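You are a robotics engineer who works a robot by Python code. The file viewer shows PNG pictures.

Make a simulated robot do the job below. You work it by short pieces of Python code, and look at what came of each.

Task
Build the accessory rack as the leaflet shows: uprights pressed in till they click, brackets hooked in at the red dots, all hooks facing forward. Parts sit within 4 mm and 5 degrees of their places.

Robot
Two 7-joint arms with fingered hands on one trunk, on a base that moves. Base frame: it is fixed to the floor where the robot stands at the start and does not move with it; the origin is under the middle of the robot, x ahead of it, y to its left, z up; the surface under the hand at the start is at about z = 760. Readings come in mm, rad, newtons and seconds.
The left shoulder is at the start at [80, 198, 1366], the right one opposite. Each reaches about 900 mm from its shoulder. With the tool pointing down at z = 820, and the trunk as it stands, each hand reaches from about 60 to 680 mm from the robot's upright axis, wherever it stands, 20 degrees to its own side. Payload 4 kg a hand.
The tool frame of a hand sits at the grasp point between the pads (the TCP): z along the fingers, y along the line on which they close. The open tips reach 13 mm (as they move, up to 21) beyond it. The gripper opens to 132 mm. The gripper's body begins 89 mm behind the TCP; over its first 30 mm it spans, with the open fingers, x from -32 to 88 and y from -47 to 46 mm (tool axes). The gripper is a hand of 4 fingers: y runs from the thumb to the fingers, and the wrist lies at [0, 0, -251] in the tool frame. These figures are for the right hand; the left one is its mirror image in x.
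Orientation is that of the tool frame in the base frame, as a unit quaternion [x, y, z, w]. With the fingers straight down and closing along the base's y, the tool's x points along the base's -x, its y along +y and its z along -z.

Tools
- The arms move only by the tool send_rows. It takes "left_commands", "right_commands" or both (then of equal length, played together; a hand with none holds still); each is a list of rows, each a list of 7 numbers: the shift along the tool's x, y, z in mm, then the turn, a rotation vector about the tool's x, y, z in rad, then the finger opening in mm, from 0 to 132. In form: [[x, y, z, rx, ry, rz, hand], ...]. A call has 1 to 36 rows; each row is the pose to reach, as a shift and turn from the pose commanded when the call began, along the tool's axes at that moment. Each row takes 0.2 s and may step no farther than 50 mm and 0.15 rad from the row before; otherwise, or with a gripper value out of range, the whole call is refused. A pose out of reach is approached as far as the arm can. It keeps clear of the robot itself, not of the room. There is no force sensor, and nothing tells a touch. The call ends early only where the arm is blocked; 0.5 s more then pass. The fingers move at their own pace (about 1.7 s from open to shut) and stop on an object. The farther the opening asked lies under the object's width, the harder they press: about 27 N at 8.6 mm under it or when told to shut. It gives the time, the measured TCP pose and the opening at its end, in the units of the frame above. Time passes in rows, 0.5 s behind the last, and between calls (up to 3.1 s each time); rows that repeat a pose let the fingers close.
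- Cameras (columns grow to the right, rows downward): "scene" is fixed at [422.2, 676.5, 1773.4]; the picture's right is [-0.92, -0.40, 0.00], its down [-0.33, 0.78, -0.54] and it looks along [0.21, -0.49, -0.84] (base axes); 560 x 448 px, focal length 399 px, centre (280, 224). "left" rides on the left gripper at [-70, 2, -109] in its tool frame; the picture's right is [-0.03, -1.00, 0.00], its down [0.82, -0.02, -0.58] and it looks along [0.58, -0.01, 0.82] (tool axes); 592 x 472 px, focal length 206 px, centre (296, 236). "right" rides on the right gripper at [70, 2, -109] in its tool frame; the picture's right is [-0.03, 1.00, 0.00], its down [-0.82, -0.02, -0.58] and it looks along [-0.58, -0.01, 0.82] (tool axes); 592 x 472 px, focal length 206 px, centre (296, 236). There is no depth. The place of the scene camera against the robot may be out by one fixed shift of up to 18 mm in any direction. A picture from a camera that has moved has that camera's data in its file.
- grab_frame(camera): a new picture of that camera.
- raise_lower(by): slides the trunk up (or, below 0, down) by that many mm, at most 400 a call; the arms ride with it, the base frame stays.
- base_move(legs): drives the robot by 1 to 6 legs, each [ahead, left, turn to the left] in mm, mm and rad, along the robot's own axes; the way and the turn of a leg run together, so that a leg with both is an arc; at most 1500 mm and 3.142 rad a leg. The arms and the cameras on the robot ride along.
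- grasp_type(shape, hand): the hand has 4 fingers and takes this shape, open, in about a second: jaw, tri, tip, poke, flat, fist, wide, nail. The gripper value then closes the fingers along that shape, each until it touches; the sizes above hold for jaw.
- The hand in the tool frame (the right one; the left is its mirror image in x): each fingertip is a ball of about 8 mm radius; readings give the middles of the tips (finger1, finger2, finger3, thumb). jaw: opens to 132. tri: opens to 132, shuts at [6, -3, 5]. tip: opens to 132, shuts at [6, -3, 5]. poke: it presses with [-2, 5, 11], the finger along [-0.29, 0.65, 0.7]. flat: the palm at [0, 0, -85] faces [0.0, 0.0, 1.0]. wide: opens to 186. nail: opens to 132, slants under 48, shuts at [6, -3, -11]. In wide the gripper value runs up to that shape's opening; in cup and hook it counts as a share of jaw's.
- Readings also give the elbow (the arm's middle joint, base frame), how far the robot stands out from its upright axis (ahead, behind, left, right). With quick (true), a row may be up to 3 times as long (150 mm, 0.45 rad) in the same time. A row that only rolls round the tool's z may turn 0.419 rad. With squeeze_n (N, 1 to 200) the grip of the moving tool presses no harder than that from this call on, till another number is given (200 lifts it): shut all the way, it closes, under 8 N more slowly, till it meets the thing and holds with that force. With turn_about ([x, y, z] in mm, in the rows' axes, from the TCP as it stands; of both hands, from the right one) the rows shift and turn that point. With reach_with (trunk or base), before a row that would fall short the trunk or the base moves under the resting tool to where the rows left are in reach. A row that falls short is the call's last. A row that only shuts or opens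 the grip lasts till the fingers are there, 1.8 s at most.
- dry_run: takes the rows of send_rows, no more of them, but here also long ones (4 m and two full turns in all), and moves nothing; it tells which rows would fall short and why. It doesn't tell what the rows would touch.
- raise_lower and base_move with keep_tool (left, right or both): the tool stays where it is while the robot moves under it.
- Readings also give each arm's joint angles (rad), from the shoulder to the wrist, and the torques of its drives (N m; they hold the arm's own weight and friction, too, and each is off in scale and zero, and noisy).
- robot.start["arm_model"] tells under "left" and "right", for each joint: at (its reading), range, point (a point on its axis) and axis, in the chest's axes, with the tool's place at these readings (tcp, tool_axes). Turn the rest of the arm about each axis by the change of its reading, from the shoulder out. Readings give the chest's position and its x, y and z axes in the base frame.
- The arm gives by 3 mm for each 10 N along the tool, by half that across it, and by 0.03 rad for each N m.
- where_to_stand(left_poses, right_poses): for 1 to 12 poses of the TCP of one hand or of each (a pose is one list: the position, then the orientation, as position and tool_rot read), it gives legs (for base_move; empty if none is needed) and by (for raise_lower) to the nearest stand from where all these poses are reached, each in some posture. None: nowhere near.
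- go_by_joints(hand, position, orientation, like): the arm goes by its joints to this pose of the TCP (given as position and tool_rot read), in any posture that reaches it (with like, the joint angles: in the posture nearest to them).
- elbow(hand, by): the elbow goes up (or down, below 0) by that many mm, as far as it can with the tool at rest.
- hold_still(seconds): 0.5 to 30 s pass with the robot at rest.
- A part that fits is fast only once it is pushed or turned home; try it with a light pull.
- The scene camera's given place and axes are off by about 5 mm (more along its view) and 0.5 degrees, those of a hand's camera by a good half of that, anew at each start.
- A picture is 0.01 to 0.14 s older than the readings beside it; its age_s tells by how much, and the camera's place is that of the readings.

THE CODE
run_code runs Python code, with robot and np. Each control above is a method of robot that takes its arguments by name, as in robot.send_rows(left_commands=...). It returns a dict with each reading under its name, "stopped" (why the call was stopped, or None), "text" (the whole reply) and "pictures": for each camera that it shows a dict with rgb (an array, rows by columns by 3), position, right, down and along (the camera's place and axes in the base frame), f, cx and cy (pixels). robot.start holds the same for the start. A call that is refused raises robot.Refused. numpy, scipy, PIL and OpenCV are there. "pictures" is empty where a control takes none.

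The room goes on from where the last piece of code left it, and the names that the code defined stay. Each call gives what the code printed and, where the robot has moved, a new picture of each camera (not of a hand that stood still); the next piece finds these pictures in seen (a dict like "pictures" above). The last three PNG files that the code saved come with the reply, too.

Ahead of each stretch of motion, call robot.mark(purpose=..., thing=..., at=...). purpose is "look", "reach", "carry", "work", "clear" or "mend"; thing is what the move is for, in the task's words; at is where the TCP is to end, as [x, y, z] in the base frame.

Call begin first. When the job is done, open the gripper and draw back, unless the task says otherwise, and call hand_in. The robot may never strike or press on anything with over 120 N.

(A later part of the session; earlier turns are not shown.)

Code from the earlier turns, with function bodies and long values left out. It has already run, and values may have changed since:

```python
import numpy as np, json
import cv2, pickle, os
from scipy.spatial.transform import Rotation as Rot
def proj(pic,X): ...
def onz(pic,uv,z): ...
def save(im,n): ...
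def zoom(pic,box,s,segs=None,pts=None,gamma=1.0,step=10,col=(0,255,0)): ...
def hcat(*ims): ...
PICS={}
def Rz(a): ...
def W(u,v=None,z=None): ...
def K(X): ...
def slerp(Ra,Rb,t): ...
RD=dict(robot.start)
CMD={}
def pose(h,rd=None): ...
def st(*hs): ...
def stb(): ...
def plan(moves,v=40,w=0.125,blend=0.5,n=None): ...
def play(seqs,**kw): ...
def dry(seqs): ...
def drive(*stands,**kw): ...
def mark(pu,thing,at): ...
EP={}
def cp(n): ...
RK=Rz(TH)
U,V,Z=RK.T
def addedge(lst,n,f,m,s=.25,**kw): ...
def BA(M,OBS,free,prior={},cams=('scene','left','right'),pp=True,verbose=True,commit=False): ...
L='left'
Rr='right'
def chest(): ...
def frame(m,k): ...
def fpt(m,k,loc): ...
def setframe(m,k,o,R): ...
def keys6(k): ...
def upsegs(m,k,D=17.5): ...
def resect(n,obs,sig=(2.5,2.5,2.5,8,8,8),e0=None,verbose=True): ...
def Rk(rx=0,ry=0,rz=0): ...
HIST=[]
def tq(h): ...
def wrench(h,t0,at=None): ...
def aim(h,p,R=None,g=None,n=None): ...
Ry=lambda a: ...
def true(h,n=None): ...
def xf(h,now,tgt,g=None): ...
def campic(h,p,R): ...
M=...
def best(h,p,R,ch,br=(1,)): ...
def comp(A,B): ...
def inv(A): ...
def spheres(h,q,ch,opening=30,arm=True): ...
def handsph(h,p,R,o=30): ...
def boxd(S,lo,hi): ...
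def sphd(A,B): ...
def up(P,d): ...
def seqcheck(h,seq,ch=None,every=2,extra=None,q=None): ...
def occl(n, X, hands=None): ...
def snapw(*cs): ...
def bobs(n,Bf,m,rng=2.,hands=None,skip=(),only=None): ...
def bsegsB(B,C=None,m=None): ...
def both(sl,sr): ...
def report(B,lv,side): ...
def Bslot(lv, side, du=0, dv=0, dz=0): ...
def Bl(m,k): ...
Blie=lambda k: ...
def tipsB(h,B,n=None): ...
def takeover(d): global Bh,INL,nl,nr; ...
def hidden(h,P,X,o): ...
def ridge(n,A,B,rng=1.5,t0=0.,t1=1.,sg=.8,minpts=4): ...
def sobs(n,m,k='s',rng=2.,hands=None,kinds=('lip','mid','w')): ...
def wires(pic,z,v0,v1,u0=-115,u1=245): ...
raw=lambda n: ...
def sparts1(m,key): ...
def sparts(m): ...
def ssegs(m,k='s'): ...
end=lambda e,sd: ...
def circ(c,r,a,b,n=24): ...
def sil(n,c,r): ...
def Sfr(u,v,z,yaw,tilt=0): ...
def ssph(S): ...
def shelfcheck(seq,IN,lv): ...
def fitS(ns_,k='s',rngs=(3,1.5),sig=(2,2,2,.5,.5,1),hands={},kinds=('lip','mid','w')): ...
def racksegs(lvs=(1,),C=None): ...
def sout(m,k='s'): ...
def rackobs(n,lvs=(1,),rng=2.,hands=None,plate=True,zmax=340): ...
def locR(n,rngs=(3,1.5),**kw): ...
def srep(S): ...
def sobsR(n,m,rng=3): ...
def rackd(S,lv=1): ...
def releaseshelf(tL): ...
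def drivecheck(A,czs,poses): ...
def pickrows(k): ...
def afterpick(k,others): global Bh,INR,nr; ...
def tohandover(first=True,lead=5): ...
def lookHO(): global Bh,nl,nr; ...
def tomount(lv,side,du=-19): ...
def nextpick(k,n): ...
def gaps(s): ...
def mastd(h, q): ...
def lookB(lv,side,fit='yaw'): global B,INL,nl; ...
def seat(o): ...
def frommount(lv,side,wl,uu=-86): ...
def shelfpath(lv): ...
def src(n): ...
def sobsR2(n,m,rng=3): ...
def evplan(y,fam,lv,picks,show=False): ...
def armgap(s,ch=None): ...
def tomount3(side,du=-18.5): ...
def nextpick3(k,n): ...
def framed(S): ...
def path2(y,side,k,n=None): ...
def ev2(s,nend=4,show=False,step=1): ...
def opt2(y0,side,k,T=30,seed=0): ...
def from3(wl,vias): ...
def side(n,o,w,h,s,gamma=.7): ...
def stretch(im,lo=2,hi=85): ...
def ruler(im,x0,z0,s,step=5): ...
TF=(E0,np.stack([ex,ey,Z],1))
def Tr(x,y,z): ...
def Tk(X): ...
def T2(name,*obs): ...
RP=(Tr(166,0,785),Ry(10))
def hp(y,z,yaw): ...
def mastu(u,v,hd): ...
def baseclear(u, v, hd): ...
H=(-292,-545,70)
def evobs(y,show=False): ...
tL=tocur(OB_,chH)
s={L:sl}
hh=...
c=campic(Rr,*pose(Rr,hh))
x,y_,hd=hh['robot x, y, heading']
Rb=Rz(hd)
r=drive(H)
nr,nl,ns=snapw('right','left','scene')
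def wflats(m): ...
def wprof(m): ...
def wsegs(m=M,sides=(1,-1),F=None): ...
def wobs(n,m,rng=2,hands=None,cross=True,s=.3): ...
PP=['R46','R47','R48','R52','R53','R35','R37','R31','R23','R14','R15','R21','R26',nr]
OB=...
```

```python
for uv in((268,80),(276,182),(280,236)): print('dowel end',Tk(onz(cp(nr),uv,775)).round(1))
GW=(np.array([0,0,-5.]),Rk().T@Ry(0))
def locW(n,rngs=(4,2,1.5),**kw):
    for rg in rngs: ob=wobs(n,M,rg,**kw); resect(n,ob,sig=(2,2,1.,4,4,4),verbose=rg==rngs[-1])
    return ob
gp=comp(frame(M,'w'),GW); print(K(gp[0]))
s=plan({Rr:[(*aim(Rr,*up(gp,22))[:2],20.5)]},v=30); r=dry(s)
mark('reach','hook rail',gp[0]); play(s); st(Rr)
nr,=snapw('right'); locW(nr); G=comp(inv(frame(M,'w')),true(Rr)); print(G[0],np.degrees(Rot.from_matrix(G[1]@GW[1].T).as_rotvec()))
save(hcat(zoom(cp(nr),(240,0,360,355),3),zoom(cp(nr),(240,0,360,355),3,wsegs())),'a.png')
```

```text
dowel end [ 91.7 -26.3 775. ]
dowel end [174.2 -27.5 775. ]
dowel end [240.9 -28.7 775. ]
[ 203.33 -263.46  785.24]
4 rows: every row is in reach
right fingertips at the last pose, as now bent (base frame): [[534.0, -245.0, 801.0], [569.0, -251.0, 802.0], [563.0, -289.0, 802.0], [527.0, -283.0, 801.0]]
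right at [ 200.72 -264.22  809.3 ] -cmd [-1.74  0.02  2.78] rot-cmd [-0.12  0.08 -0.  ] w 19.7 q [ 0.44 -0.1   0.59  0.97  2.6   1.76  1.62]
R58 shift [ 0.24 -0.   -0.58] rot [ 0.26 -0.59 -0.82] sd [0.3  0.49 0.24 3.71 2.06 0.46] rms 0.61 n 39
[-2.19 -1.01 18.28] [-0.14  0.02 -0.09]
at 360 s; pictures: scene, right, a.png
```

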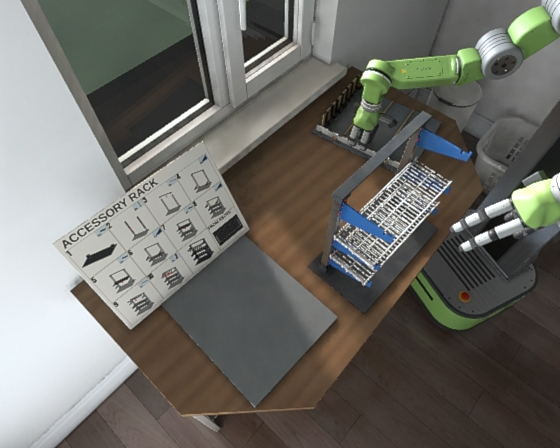

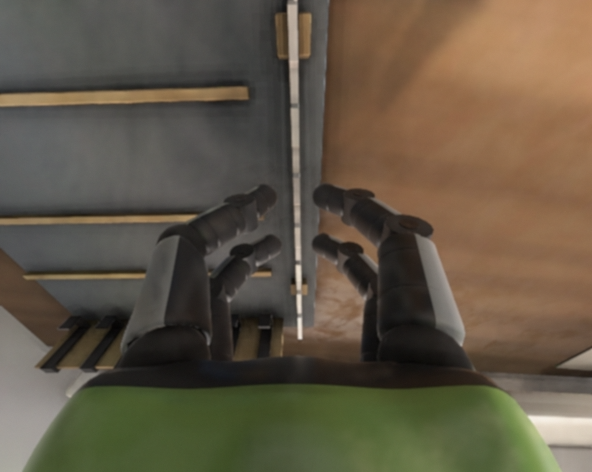

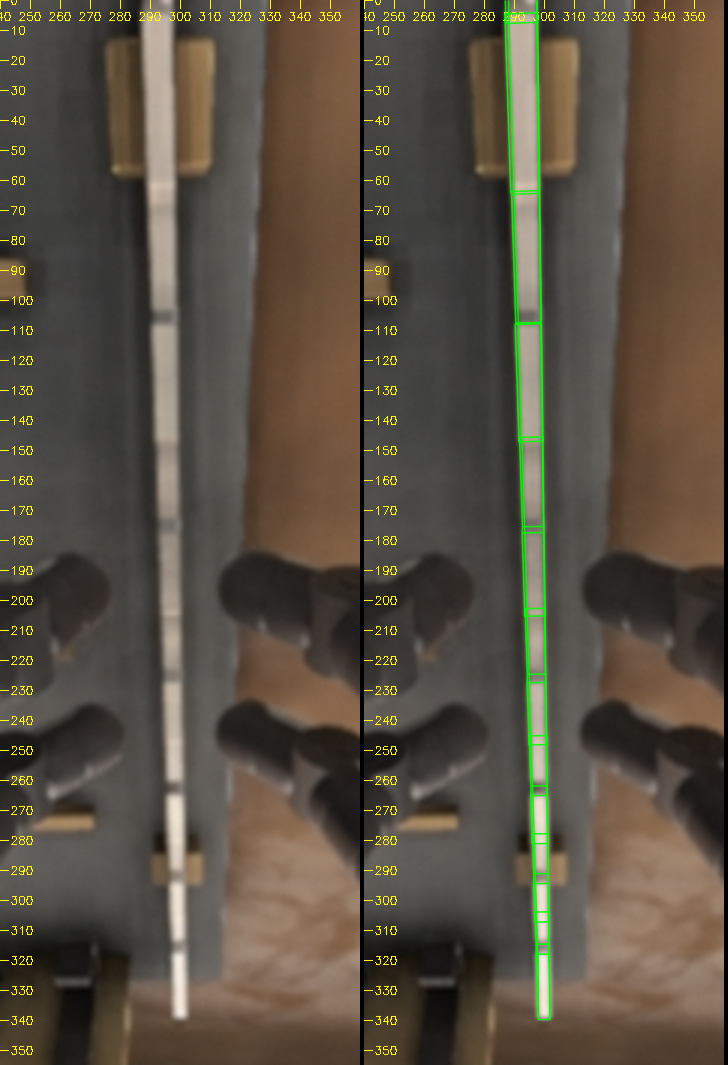

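```python
a=CMD[Rr]; p,R,_=aim(Rr,*gp)
play({Rr:[(a[0]+(p-a[0])*[tx,tx,t],slerp(a[1],R,tx),20.5) for tx,t in((.5,.2),(.9,.55),(1,.86),(1,1))]+[(p,R,0)]*4},squeeze_n=22); st(Rr); print(RD['right_fingertips'])
nr,=snapw('right'); locW(nr); G=comp(inv(frame(M,'w')),true(Rr)); print(G[0],np.degrees(Rot.from_matrix(G[1]@GW[1].T).as_rotvec())); INW=inv(G); W0=frame(M,'w')
ft=np.array(RD['right_fingertips'])
if np.abs(ft[:,1]).max()<10 and abs(G[0][2]+5)<3:
    t0=tq(Rr); mark('carry','hook rail',W(-112,0,1096)); a=CMD[Rr]
    play({Rr:[(a[0]+Z*d,a[1],0) for d in(3,9,18,32)]}); st(Rr); print(wrench(Rr,t0))
    nr,=snapw('right')
    def fitW(ns_,rngs=(3,1.5),sig=(2,1,2,.3,1,1),hands={}):
        m=dict(M); pr={key:(M[key],s) for key,s in zip(keys6('w'),sig)}
        for rg in rngs:
            ob=sum([wobs(n,m,rg,hands.get(n)) for n in ns_],[]); m,rs=BA(m,ob,keys6('w'),pr,cams=(),pp=None,verbose=rg==rngs[-1])
        for key in keys6('w'): M[key]=m[key]
        print(len(ob)); return frame(M,'w')
    setframe(M,'w',*comp(true(Rr),INW)); Wf=fitW([nr],sig=(1,1,1,.2,.5,.5)); G=comp(inv(Wf),true(Rr)); print(G[0],np.degrees(Rot.from_matrix(G[1]@GW[1].T).as_rotvec()))
    save(hcat(zoom(cp(nr),(240,0,360,360),3),zoom(cp(nr),(240,0,360,360),3,wsegs())),'a.png')
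```

```text
right at [ 205.78 -262.91  783.7 ] -cmd [ 1.36 -0.07  0.46] rot-cmd [-0.23 -0.04  0.02] w 0.0 q [ 0.45 -0.04  0.51  0.91  2.64  1.66  1.67]
[[18.2, 7.5, 5.0], [-18.3, 7.0, 4.8], [-18.1, -7.5, 4.2], [18.3, -7.4, 4.5]]
R59 shift [-0.23 -0.57 -0.89] rot [ 1.13 -0.89 -1.  ] sd [0.24 0.4  0.29 3.74 2.18 0.52] rms 0.88 n 33
[ 1.6  -0.27 -7.07] [-0.01 -0.13 -0.02]
right at [ 204.76 -262.74  814.7 ] -cmd [ 0.34  0.1  -0.54] rot-cmd [-0.09 -0.12  0.02] w 0.0 q [ 0.45 -0.1   0.6   0.98  2.59  1.78  1.61]
(array([ 0.43,  0.13, -0.07]), array([-0.27,  0.06,  0.03]))
wx=202.89(0.08) wy=-262.28(0.03) wz=823.16(0.21) wrx=0.12(0.20) wry=-0.38(0.15) wrz=9.39(0.03)
rms {'R60': 1.04}
31
[ 1.76 -0.34 -7.28] [0.04 0.22 0.44]
at 364 s; pictures: scene, right, a.png
```

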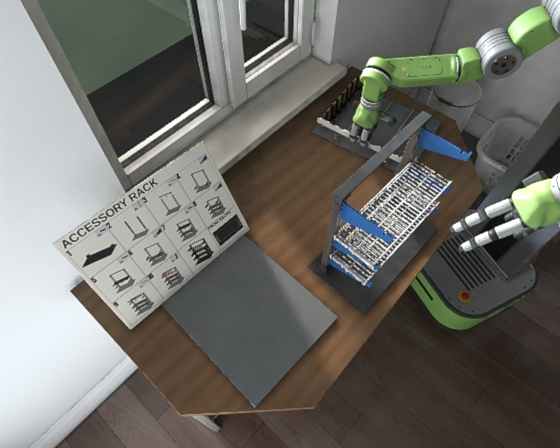

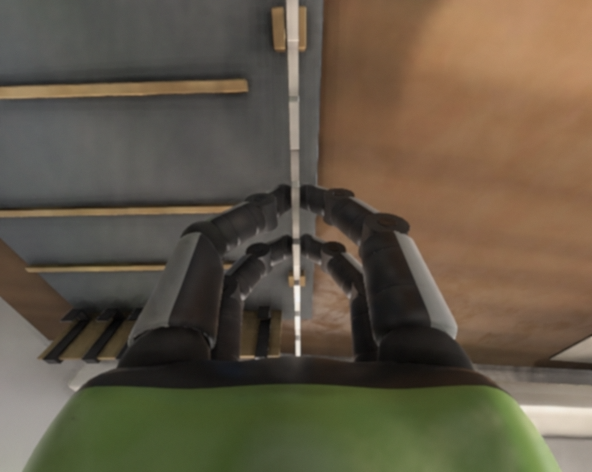

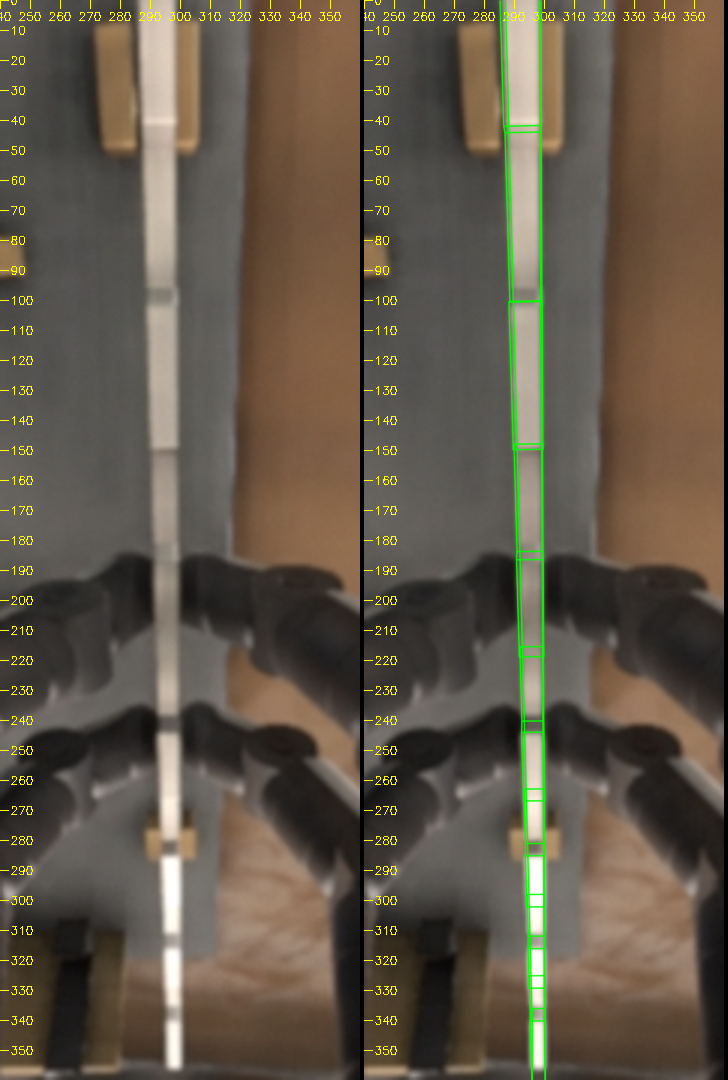

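```python
INW=inv(G)
WS=np.array([[x,0,z,3] for x in np.linspace(-165,165,34) for z in(-3,-11,-19)],float)
def wsph(P): o,R=comp(P[:2],INW); return np.c_[o+WS[:,:3]@R.T,WS[:,3]]
def brk3(S): return min(min(boxd(S,[-133,sd*150-2,1036],[-7,sd*150+2,1093.5]),boxd(S,[-133,sd*150-2,1036],[-127,sd*150+2,1101])) for sd in(1,-1))
def Wfr(u,v,z,yaw,tilt=0): return W(u,v,z),Rk(0,0,yaw)@Rot.from_rotvec([0,-np.radians(tilt),0]).as_matrix()
for u,v,z,tl_ in((0,0,1160,0),(0,30,1160,0),(0,60,1160,0),(0,30,1175,6),(0,0,1185,10),(-70,30,1160,0),(-112,0,1115,0),(100,-20,1150,0)):
    q,m=best(Rr,*comp(Wfr(u,v,z+7,90,tl_),G),chest()); print(u,v,z,tl_,None if q is None else q.round(2),round(m,2))
vs=[Wfr(200,-240,900,14),Wfr(175,-95,1080,50),Wfr(85,15,1170,80),Wfr(-70,28,1168,90),Wfr(-112,0,1120,90)]
s=plan({Rr:[comp(P,G) for P in vs]}); r=dry(s); seqcheck(Rr,s[Rr],every=1)
print([round(framed(wsph(P))) for P in s[Rr]],[round(brk3(wsph(P))) for P in s[Rr]],[round(boxd(wsph(P),[345,-520,700],[420,-250,828])) for P in s[Rr]])
SLn=spheres(L,np.array(RD['left_joint angles']),chest(),132); print([round(sphd(SLn,np.vstack([wsph(P),spheres(Rr,best(Rr,*P[:2],chest())[0],chest(),0)]))) for P in s[Rr]])
```

```text
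0 0 1160 0 [-0.21  0.54  1.08  0.34  2.1   2.57  0.37] 0.29
0 30 1160 0 [-0.21  0.73  0.77  0.45  2.1   2.57  0.38] 0.29
0 60 1160 0 [-0.22  0.95  0.5   0.44  2.2   2.45  0.48] 0.41
0 30 1175 6 [-0.21  0.6   0.97  0.45  2.19  2.48  0.45] 0.38
0 0 1185 10 [-0.19  0.35  1.28  0.46  2.21  2.47  0.45] 0.38
-70 30 1160 0 [-0.33  0.69  0.84  0.42  2.1   2.57  0.5 ] 0.29
-112 0 1115 0 [-0.41  0.45  1.06  0.39  2.2   2.45  0.68] 0.35
100 -20 1150 0 [-0.02  0.56  1.    0.4   2.1   2.57  0.18] 0.29
20 rows: every row is in reach
right fingertips at the last pose, as now bent (base frame): [[330.0, 76.0, 1108.0], [342.0, 110.0, 1108.0], [356.0, 105.0, 1109.0], [342.0, 71.0, 1108.0]]
1 [ 204. -258.  830.] [0.44 0.06 0.25 1.28 2.51 1.94 1.53] m 0.35 frame 136 low 817
2 [ 203. -249.  860.] [ 0.42 -0.02  0.45  1.22  2.46  2.03  1.47] m 0.40 frame 131 low 847
3 [ 201. -234.  896.] [0.39 0.07 0.34 1.37 2.35 2.23 1.32] m 0.51 frame 123 low 883
4 [ 197. -212.  928.] [0.35 0.07 0.46 1.31 2.28 2.33 1.2 ] m 0.53 frame 113 low 914
5 [ 193. -187.  958.] [0.31 0.01 0.76 1.07 2.28 2.33 1.14] m 0.53 frame 104 low 945
6 [ 188. -162.  988.] [0.27 0.01 0.95 0.87 2.28 2.33 1.07] m 0.53 frame 97 low 975
7 [ 184. -138. 1019.] [0.23 0.06 1.08 0.69 2.28 2.33 1.  ] m 0.53 frame 93 low 1005
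8 [ 176. -113. 1047.] [0.19 0.15 1.16 0.53 2.28 2.33 0.93] m 0.49 frame 97 low 1034
9 [ 164.  -88. 1073.] [0.14 0.26 1.07 0.57 2.2  2.45 0.79] m 0.42 frame 95 low 1060
10 [ 149.  -62. 1097.] [0.09 0.36 1.08 0.46 2.2  2.45 0.72] m 0.42 frame 80 low 1084
11 [ 129.  -37. 1119.] [0.04 0.47 1.05 0.37 2.2  2.45 0.65] m 0.34 frame 69 low 1106
12 [ 106.  -13. 1138.] [-0.01  0.59  0.88  0.49  2.1   2.57  0.49] m 0.29 frame 58 low 1125
13 [  79.    5. 1151.] [-0.07  0.66  0.85  0.45  2.1   2.57  0.45] m 0.29 frame 43 low 1138
14 [  47.   17. 1159.] [-0.13  0.69  0.84  0.42  2.1   2.57  0.44] m 0.29 frame 31 low 1146
15 [  10.   23. 1162.] [-0.19  0.69  0.86  0.41  2.1   2.57  0.45] m 0.29 frame 27 low 1149
16 [ -29.   26. 1161.] [-0.26  0.68  0.88  0.4   2.1   2.57  0.47] m 0.29 frame 28 low 1148
17 [ -65.   26. 1155.] [-0.33  0.65  0.88  0.42  2.1   2.57  0.5 ] m 0.29 frame 41 low 1142
18 [ -93.   14. 1134.] [-0.38  0.56  0.91  0.49  2.1   2.57  0.54] m 0.29 frame 51 low 1121
19 [-107.    5. 1118.] [-0.4   0.47  1.05  0.38  2.2   2.45  0.67] m 0.34 frame 55 low 1105
20 [-112.    2. 1113.] [-0.41  0.45  1.05  0.4   2.2   2.45  0.68] m 0.37 frame 56 low 1099
[125, 121, 116, 109, 101, 93, 86, 79, 71, 58, 48, 38, 30, 24, 25, 28, 55, 80, 94, 99] [245, 219, 188, 162, 139, 120, 107, 100, 92, 83, 74, 70, 65, 58, 54, 53, 47, 26, 10, 5] [15, 35, 75, 122, 170, 215, 257, 297, 334, 367, 396, 420, 441, 462, 485, 508, 528, 534, 535, 536]
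[245, 242, 245, 245, 244, 244, 245, 245, 245, 245, 245, 245, 245, 213, 177, 139, 104, 84, 79, 78]
at 364 s; pictures: scene
```

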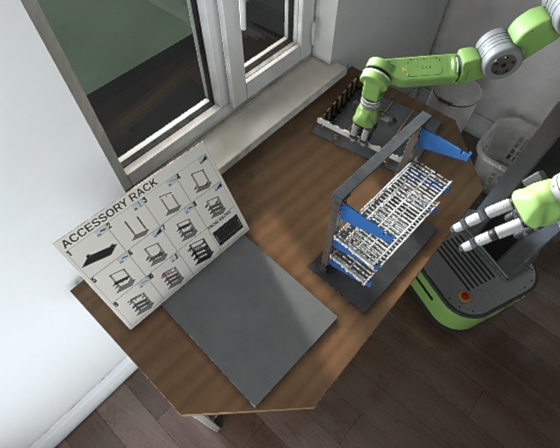

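```python
s=plan({Rr:[comp(P,G) for P in vs]},v=36); play(s); st(Rr)
nr,nl,ns=snapw('right','left','scene'); setframe(M,'w',*comp(true(Rr),INW)); Wf=fitW([nr],sig=(1,1,1,.2,.5,.5)); G=comp(inv(Wf),true(Rr)); print(G[0],np.degrees(Rot.from_matrix(G[1]@GW[1].T).as_rotvec()))
save(hcat(zoom(cp(nr),(230,215,400,360),4),zoom(cp(nr),(230,215,400,360),4,wsegs()+racksegs((3,)))),'a.png')
save(zoom(cp(nl),(190,190,440,360),5,wsegs(sides=(1,))+racksegs((3,))),'b.png')
```

```text
right at [-114.11    2.78 1111.5 ] -cmd [-2.45  1.02 -1.22] rot-cmd [-0.03 -0.    0.31] w 0.0 q [-0.41  0.44  0.97  0.53  2.14  2.52  0.62]
wx=-114.35(0.03) wy=1.45(0.12) wz=1119.05(0.29) wrx=0.17(0.18) wry=-0.40(0.29) wrz=89.89(0.03)
rms {'R61': 1.49}
30
[ 1.33 -0.22 -6.69] [0.21 0.56 0.78]
at 369 s; pictures: scene, right, a.png, b.png
```

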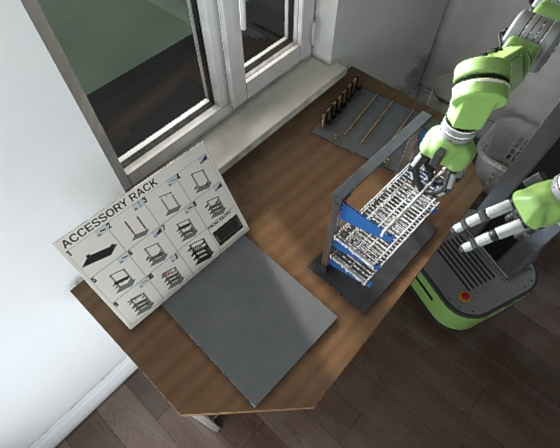

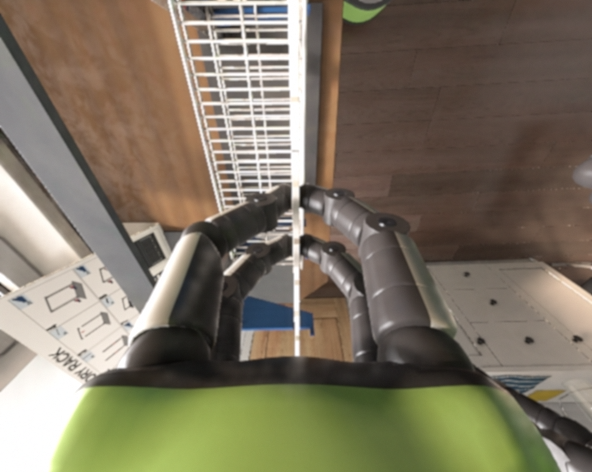

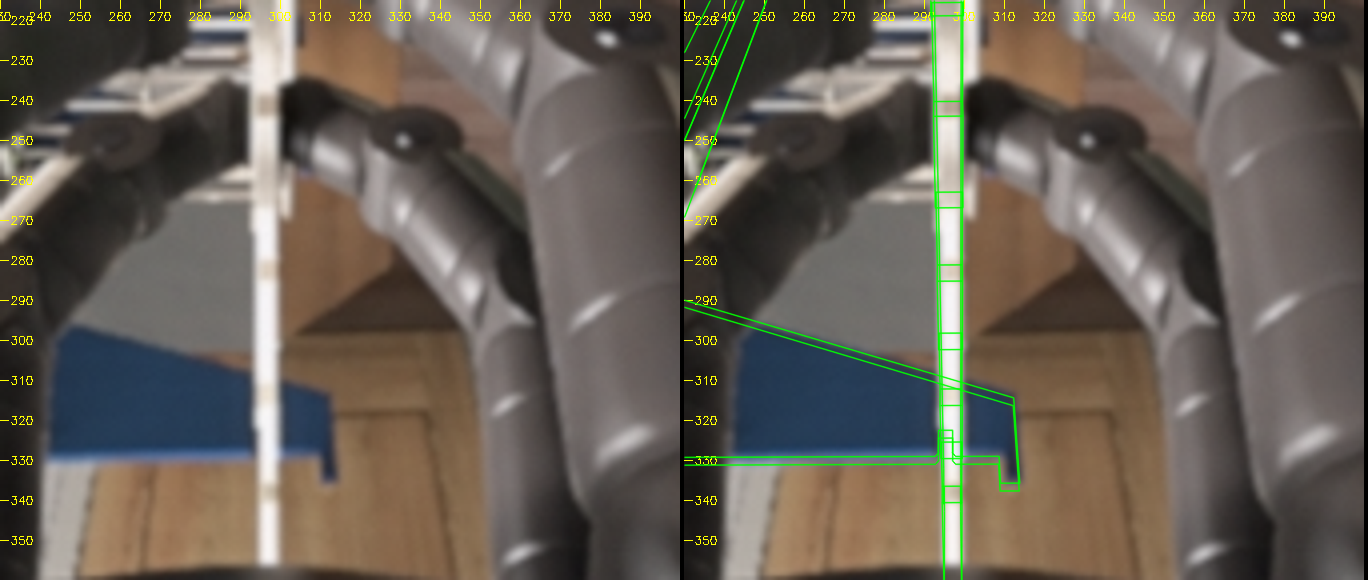

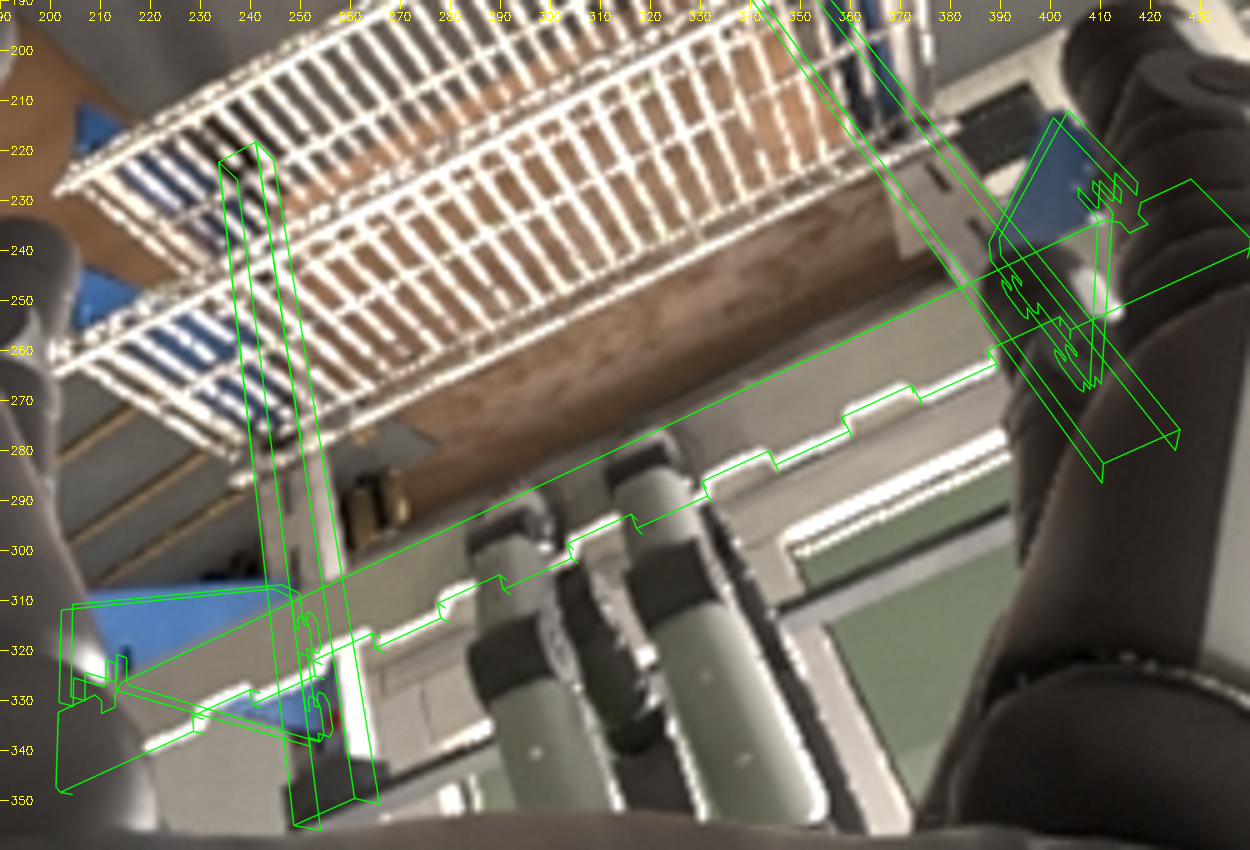

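```python
def centre(n,r0,r1,c0=286,c1=308):
    im=PICS[n]['rgb'][r0:r1,c0:c1].astype(float).min(2).mean(0); x=np.arange(c0,c1)+.5; xs=np.arange(c0+.5,c1-.5,.05)
    from scipy.interpolate import CubicSpline
    g=CubicSpline(x,im)(xs,1); return (xs[g.argmax()]+xs[g.argmin()])/2,xs[g.argmin()]-xs[g.argmax()]
for n in('R59','R60',nr): print(n,[np.round(centre(n,a,b),2).tolist() for a,b in((190,202),(242,252),(286,298),(300,312),(322,334),(342,354))])
setframe(M,'d',*Bslot(3,1,-.3,0,-8)); setframe(M,'e',*Bslot(3,-1,-.1,0,-8)); M['dry']=M['ery']=-.4
M.update(cy=.35,crz=0.,cry=0.,crx=0.)
def barobs(n,m,rng=2.,hands=None):
    ob=[]; c=cp(n); o,R=frame(m,'c'); cl=R.T@(c['position']-o)
    def vis(X): q=proj(c,X); return 4<q[0]<c['rgb'].shape[1]-4 and 4<q[1]<345 and (X-c['position'])@c['along']>20 and not occl(n,X,hands)
    for sx,dz in((1,0),(-1,1)):
        for y0 in range(-130,130,26):
            f=lambda m,sx=sx,dz=dz,y0=y0:(fpt(m,'c',[sx*m['cw']/2,y0+1,-dz*m['ct']]),fpt(m,'c',[sx*m['cw']/2,y0+25,-dz*m['ct']])); A,B_=f(m)
            if vis(A) and vis(B_): addedge(ob,n,f,m,s=.5,rng=rng)
    return ob
def railsph(): o,R=frame(M,'w'); return np.c_[o+WS[:,:3]@R.T,WS[:,3]+1]
def topobs(n,m,rg,hands):
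    ob=barobs(n,m,rg,hands)+rackobs(n,lvs=(),rng=rg,hands=hands,plate=(n[0]=='L'))
    for k in('d','e'): ob+=bobs(n,lambda m,k=k:frame(m,k),m,rg,hands)
    ob+=sobs(n,m,'s',min(rg,2),hands,kinds=('lip',))
    return ob
hR=np.vstack([railsph(),handsph(Rr,*true(Rr),0)])
for rg in(3.5,2,1.5):
    OB=topobs(nr,M,rg,railsph())+topobs(nl,M,rg,hR)
    pr={'dx':(-7.1,.3),'ex':(-7.0,.3),'drz':(0,.5),'erz':(0,.5),'dry':(-.4,.3),'ery':(-.4,.3),'cx':(2.1,.6),'crz':(0,.12),'sx':(-68.2,.7),'srz':(89.87,.12)}
    m,rs=BA(M,OB,list(pr),pr,cams=(),pp=[nr,nl],commit=True,verbose=rg<2); M.update(m)
for n in(nr,nl): print(n,(RK.T@EP[n][:3]).round(2),(RK.T@EP[n][3:]).round(2),sum(o[0]==n for o in OB))
setframe(M,'w',*comp(true(Rr),INW)); print([round(M[k],2) for k in keys6('w')])
def showobs(n,OB,box,s,segs):
    im=zoom(cp(n),box,s,segs)
    for o in OB:
        if o[0]==n:
            for q in np.atleast_2d(o[2]): cv2.circle(im,tuple(np.round((q-box[:2])*s).astype(int).tolist()),2,(255,0,0),-1)
    return im
tsegs=lambda:bsegsB(frame(M,'d'))+bsegsB(frame(M,'e'))+upsegs(M,'r')+upsegs(M,'q')
save(showobs(nr,OB,np.array((0,0,400,360)),3,tsegs()+wsegs()),'a.png'); save(showobs(nl,OB,np.array((190,110,440,360)),5,tsegs()+wsegs(sides=(1,))),'b.png')
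```

```text
R59 [[295.08, 8.55], [296.43, 7.65], [297.53, 6.35], [297.95, 5.3], [298.58, 5.25], [299.08, 4.75]]
R60 [[295.5, 8.6], [296.3, 7.8], [297.13, 6.25], [297.35, 5.6], [297.65, 5.3], [298.0, 5.3]]
R61 [[295.55, 8.5], [296.05, 7.6], [296.68, 5.85], [296.63, 6.05], [297.13, 5.25], [297.23, 4.85]]
dx=-6.85(0.28) ex=-7.07(0.29) drz=0.24(0.34) erz=-0.14(0.46) dry=-0.76(0.24) ery=-0.55(0.23) cx=1.34(0.42) crz=0.12(0.11) sx=-67.18(0.31) srz=89.72(0.10)
rms {'L109': 0.92, 'R61': 0.9}
R61 [ 1.13 -1.63 -2.13] [4.27 1.06 0.07] 20
L109 [-1.66 -1.01 -0.01] [-3.55 -3.1   1.01] 58
[np.float64(-113.42), np.float64(-0.13), np.float64(1117.81), np.float64(0.29), np.float64(-0.14), np.float64(90.23)]
at 369 s; pictures: a.png, b.png
```

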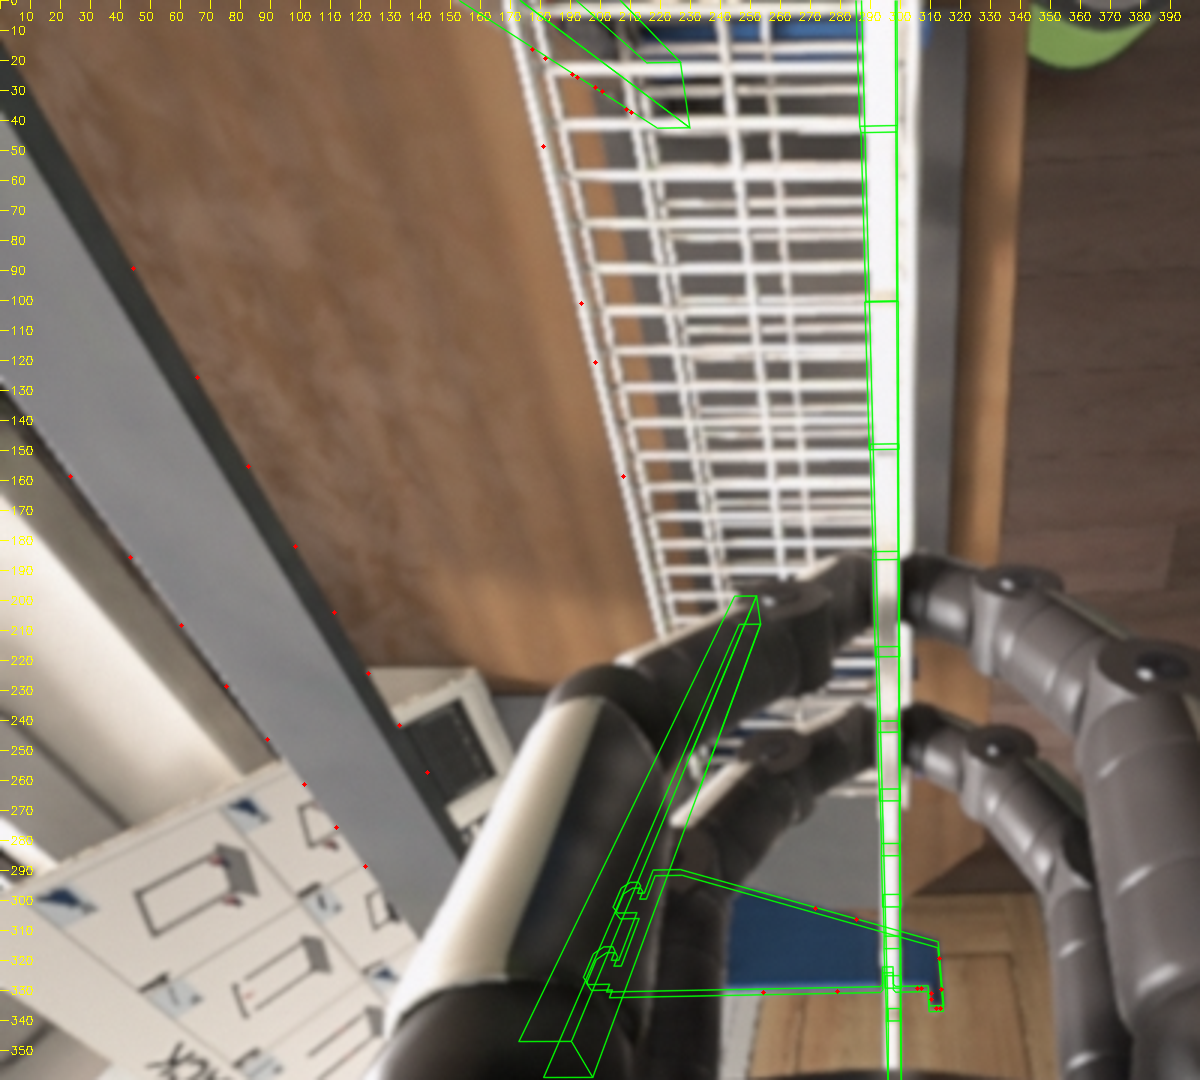

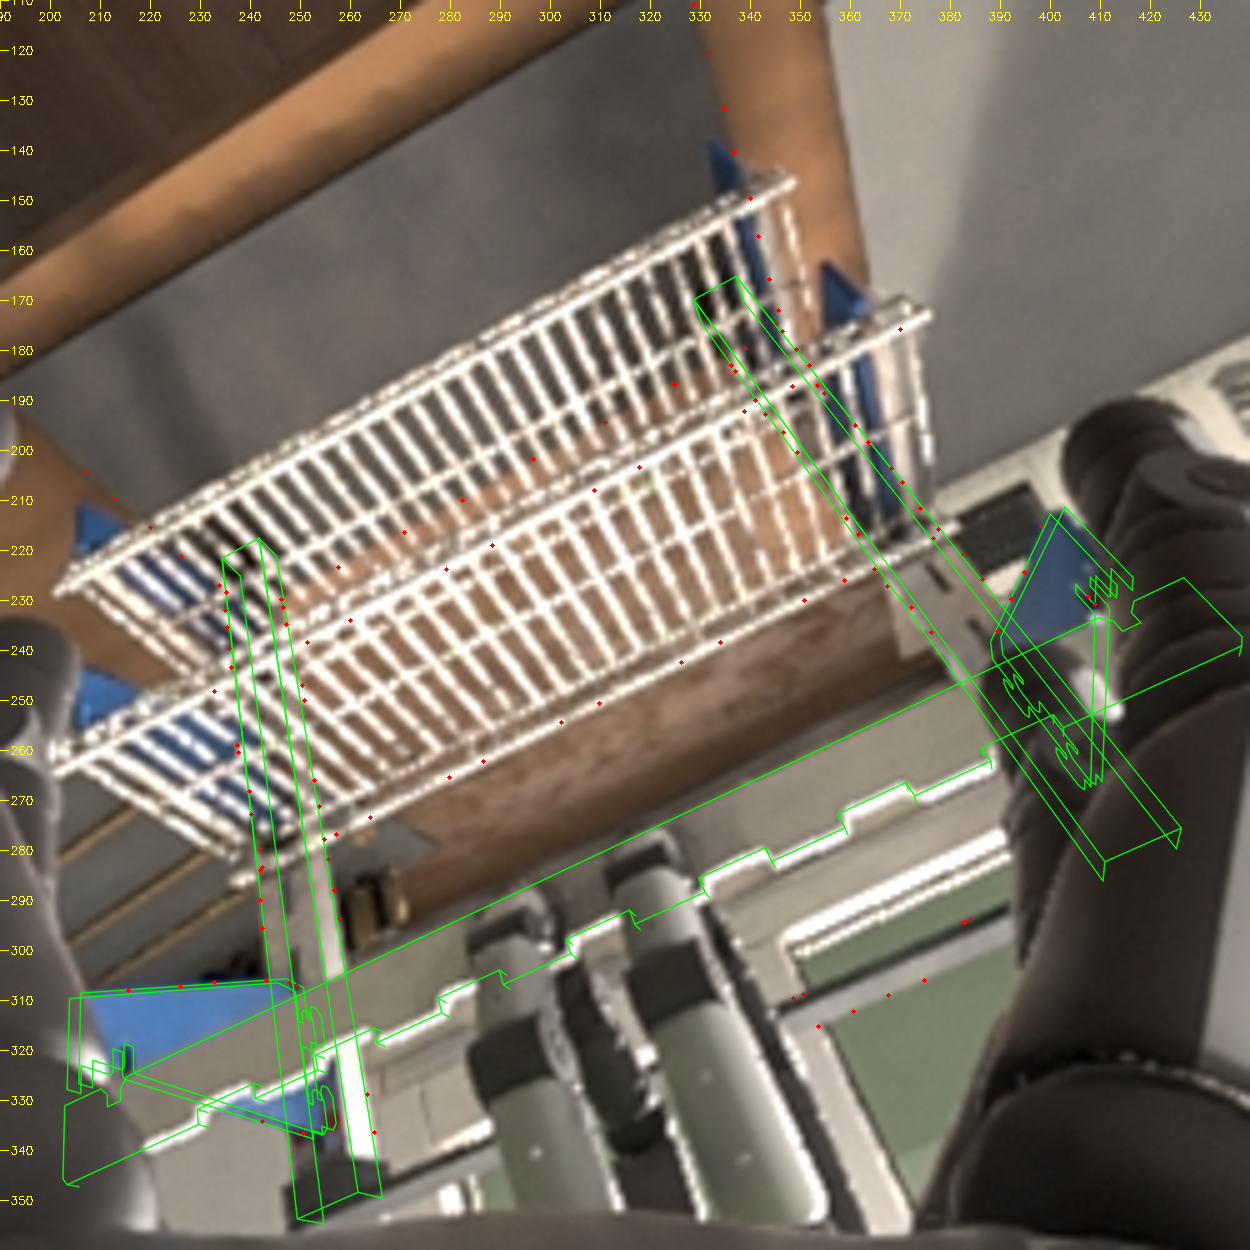

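```python
def topobs(n,m,rg,hands):
    ob=barobs(n,m,rg,hands)+[o for o in rackobs(n,lvs=(),rng=rg,hands=hands,plate=False) if o[1](m)[0][2]>(985 if n[0]=='R' else 980) ]
    for k in('d','e'): ob+=bobs(n,lambda m,k=k:frame(m,k),m,rg,hands)
    ob+=sobs(n,m,'s',min(rg,2),hands,kinds=('lip',))
    if n[0]=='L':
        for v0 in range(-170,170,60): addedge(ob,n,lambda m,v0=v0:(W(-158,v0+5,767.3),W(-158,v0+45,767.3)),m,s=1.,rng=rg)
    return ob
def wobsL(n,m,rg,hands):
    # bright top flats as ridges, bottom edge, and the steps
    ob=[]; c=cp(n)
    def vis(X): q=proj(c,X); return q[1]<345 and not occl(n,X,hands)
    for i in range(15):
        def f(m,i=i): a,b,z=wflats(m)[i]; return fpt(m,'w',[a+3,0,z]),fpt(m,'w',[b-3,0,z])
        A,B_=f(m)
        if vis(A) and vis(B_):
            e=ridge(n,A,B_,rng=rg,sg=.8)
            if e is not None: ob.append((n,f,e,.35))
    return ob
def fitrail(nr,nl,G0,bf=True):
    hs=handsph(Rr,*true(Rr),0)
    for rg in(2.5,1.5):
        setframe(M,'w',*comp(true(Rr),inv(G0))) if rg==2.5 else None
        OB=topobs(nr,M,rg,railsph())+topobs(nl,M,rg,np.vstack([railsph(),hs]))
        OB+=[o for o in wobs(nr,M,rg,cross=False) if o[2][:,1].min()>272 or 188<o[2][:,1].mean()<206 or 238<o[2][:,1].mean()<256]+wobsL(nl,M,rg,hs)
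        for X in([0,0,0],[40,0,0],[-40,0,0]):   # along-rail place and height in the hand
            uv=proj(cp(nr),comp(comp(true(Rr),inv(G0)),(np.array(X,float),np.eye(3)))[0]); OB.append((nr,lambda m,X=X:fpt(m,'w',X),uv,1.))
        pr={'dx':(-7.1,.3),'ex':(-7.0,.3),'drz':(0,.5),'erz':(0,.5),'dry':(-.4,.3),'ery':(-.4,.3),'cx':(2.1,.6),'crz':(0,.12),'sx':(-68.2,.7),'srz':(89.87,.12),'wrx':(M['wrx'],.4),'wry':(M['wry'],.4)}
        m,rs=BA(M,OB,list(pr)+['wx','wy','wz','wrz'],pr,cams=(),pp=[nr,nl],commit=True,verbose=rg<2); M.update(m)
    for n in(nr,nl): print(n,(RK.T@EP[n][:3]).round(2),(RK.T@EP[n][3:]).round(2),sum(o[0]==n for o in OB))
    for k,sd in(('d',1),('e',-1)): print(k,'rail notch - bracket notch',(K(fpt(M,'w',[150*sd,0,-16]))-K(fpt(M,k,[-105,0,-8]))).round(2))
    Gn=comp(inv(frame(M,'w')),true(Rr)); print('G',Gn[0].round(2),np.degrees(Rot.from_matrix(Gn[1]@GW[1].T).as_rotvec()).round(2)); return OB,Gn
EP[nr]=np.zeros(6); EP[nl]=np.zeros(6); G0=(np.array([1.6,-.25,-7.1]),G[1])
OB,Gn=fitrail(nr,nl,G0)
save(showobs(nl,OB,np.array((190,190,440,360)),5,tsegs()+wsegs(sides=(1,))),'b.png')
save(hcat(zoom(cp(nr),(280,305,325,345),12),zoom(cp(nr),(280,305,325,345),12,tsegs()+wsegs())),'a.png')
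```

```text
dx=-6.94(0.28) ex=-7.11(0.29) drz=0.49(0.35) erz=0.23(0.29) dry=-0.82(0.23) ery=-0.52(0.23) cx=1.61(0.43) crz=0.12(0.11) sx=-67.22(0.33) srz=89.73(0.10) wrx=0.10(0.29) wry=-0.35(0.30) wx=-113.75(0.38) wy=-0.39(0.77) wz=1117.83(0.32) wrz=89.83(0.13)
rms {'L109': 0.58, 'R61': 0.88}
R61 [ 0.43 -1.81 -1.21] [ 0.33  0.22 -2.22] 31
L109 [-0.99 -0.48  0.28] [-5.43 -1.27 -0.25] 42
d rail notch - bracket notch [-1.45  0.38 18.93]
e rail notch - bracket notch [-2.11 -0.39 16.57]
G [ 1.4  -0.18 -6.66] [0.25 0.46 0.71]
at 369 s; pictures: b.png, a.png
```

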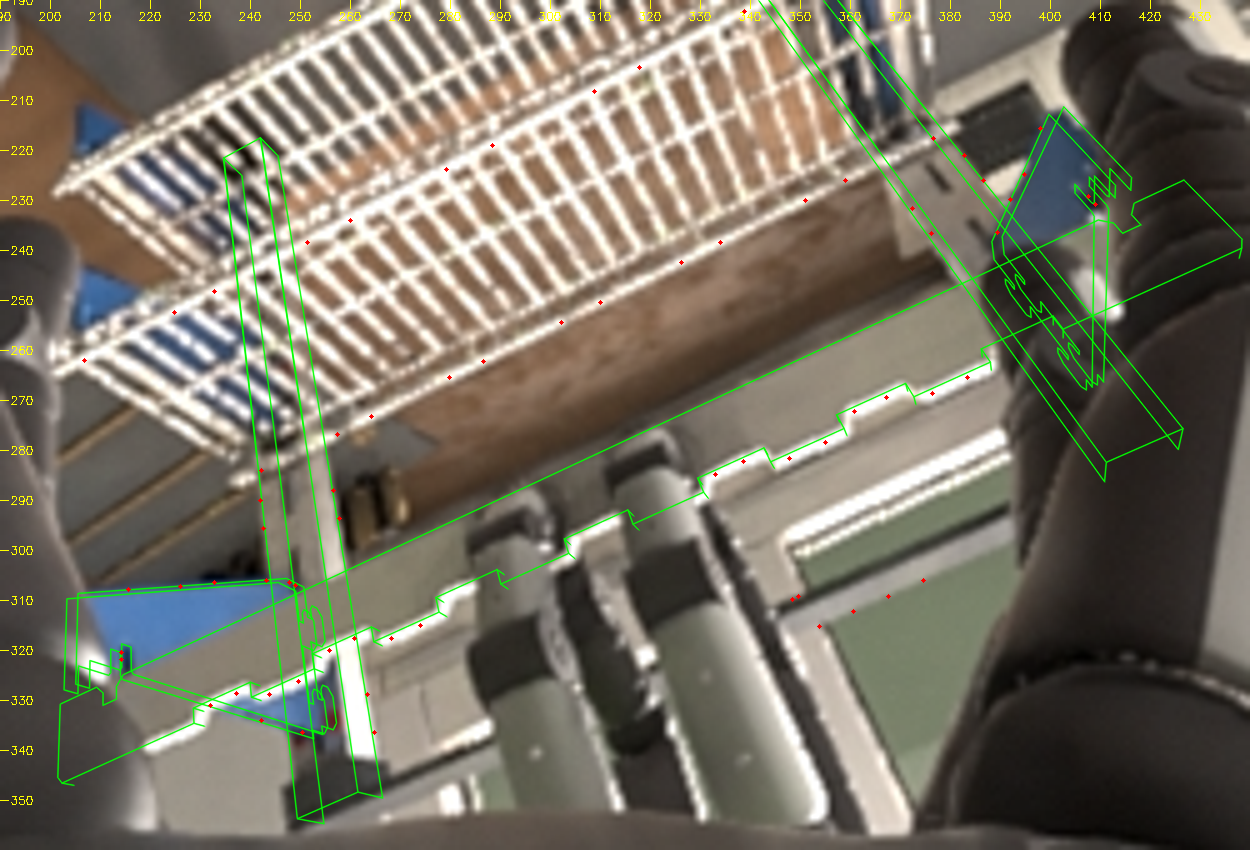

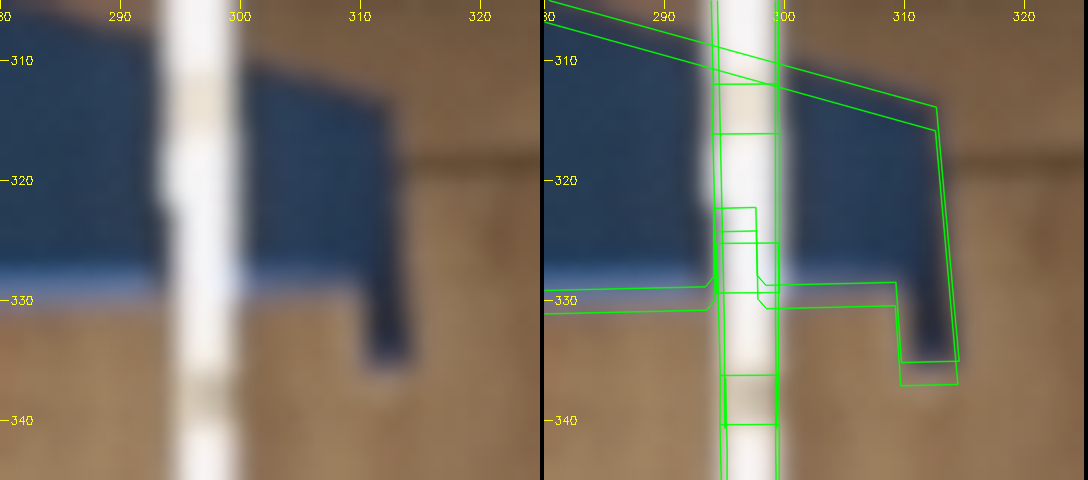

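```python
def Wseat(dz=0,du=0):
    A,B_=fpt(M,'e',[-105,0,-8]),fpt(M,'d',[-105,0,-8]); x=(B_-A)/np.linalg.norm(B_-A); y=np.cross(Z,x); y/=np.linalg.norm(y); R=np.stack([x,y,np.cross(x,y)],1)
    return (A+B_)/2+R[:,2]*16+Z*dz+U*du,R
print(K(Wseat()[0]),np.degrees(Rot.from_matrix(Wseat()[1]@Rk(0,0,90).T).as_rotvec()@RK))
t0=tq(Rr); P=xf(Rr,frame(M,'w'),Wseat(10)); mark('work','hook rail',P[0]-Z*10)
a=CMD[Rr]; play({Rr:[(a[0]+(P[0]-a[0])*[tx,tx,t],slerp(a[1],P[1],tx),0) for tx,t in((.6,.15),(1,.55),(1,.9),(1,1))]}); st(Rr); print(wrench(Rr,t0))
pr_,pl_=nr,nl; nr,nl=snapw('right','left'); EP[nr]=EP[pr_].copy(); EP[nl]=EP[pl_].copy()
OB,Gn=fitrail(nr,nl,Gn)
save(showobs(nl,OB,np.array((190,190,440,360)),5,tsegs()+wsegs(sides=(1,))),'b.png')
save(hcat(zoom(cp(nr),(280,310,325,350),12),zoom(cp(nr),(280,310,325,350),12,tsegs()+wsegs())),'a.png')
```

```text
[-111.92   -0.26 1100.08] [-0.16  0.   -0.04]
right at [-109.78    0.85 1103.4 ] -cmd [ 0.08 -1.   -1.55] rot-cmd [-0.03 -0.41  0.09] w 0.0 q [-0.41  0.44  0.95  0.53  2.15  2.51  0.62]
(array([ 0.16,  1.44, -0.96]), array([-0.05,  0.15, -0.01]))
dx=-6.87(0.28) ex=-7.12(0.29) drz=0.49(0.36) erz=0.04(0.46) dry=-0.83(0.23) ery=-0.34(0.24) cx=1.68(0.42) crz=0.12(0.11) sx=-67.27(0.34) srz=89.76(0.10) wrx=-0.56(0.29) wry=-0.07(0.30) wx=-110.00(0.34) wy=-1.59(0.77) wz=1109.94(0.31) wrz=89.80(0.12)
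rms {'L110': 0.55, 'R62': 0.87}
R62 [ 0.32 -1.79 -1.29] [ 2.25  0.51 -0.29] 34
L110 [-1.48 -0.38  0.25] [-6.15 -2.06 -0.15] 40
d rail notch - bracket notch [ 2.39 -0.98  9.5 ]
e rail notch - bracket notch [ 1.64 -2.1   9.92]
G [ 1.39 -0.13 -6.57] [0.25 0.2  0.8 ]
at 371 s; pictures: scene, right, b.png, a.png
```

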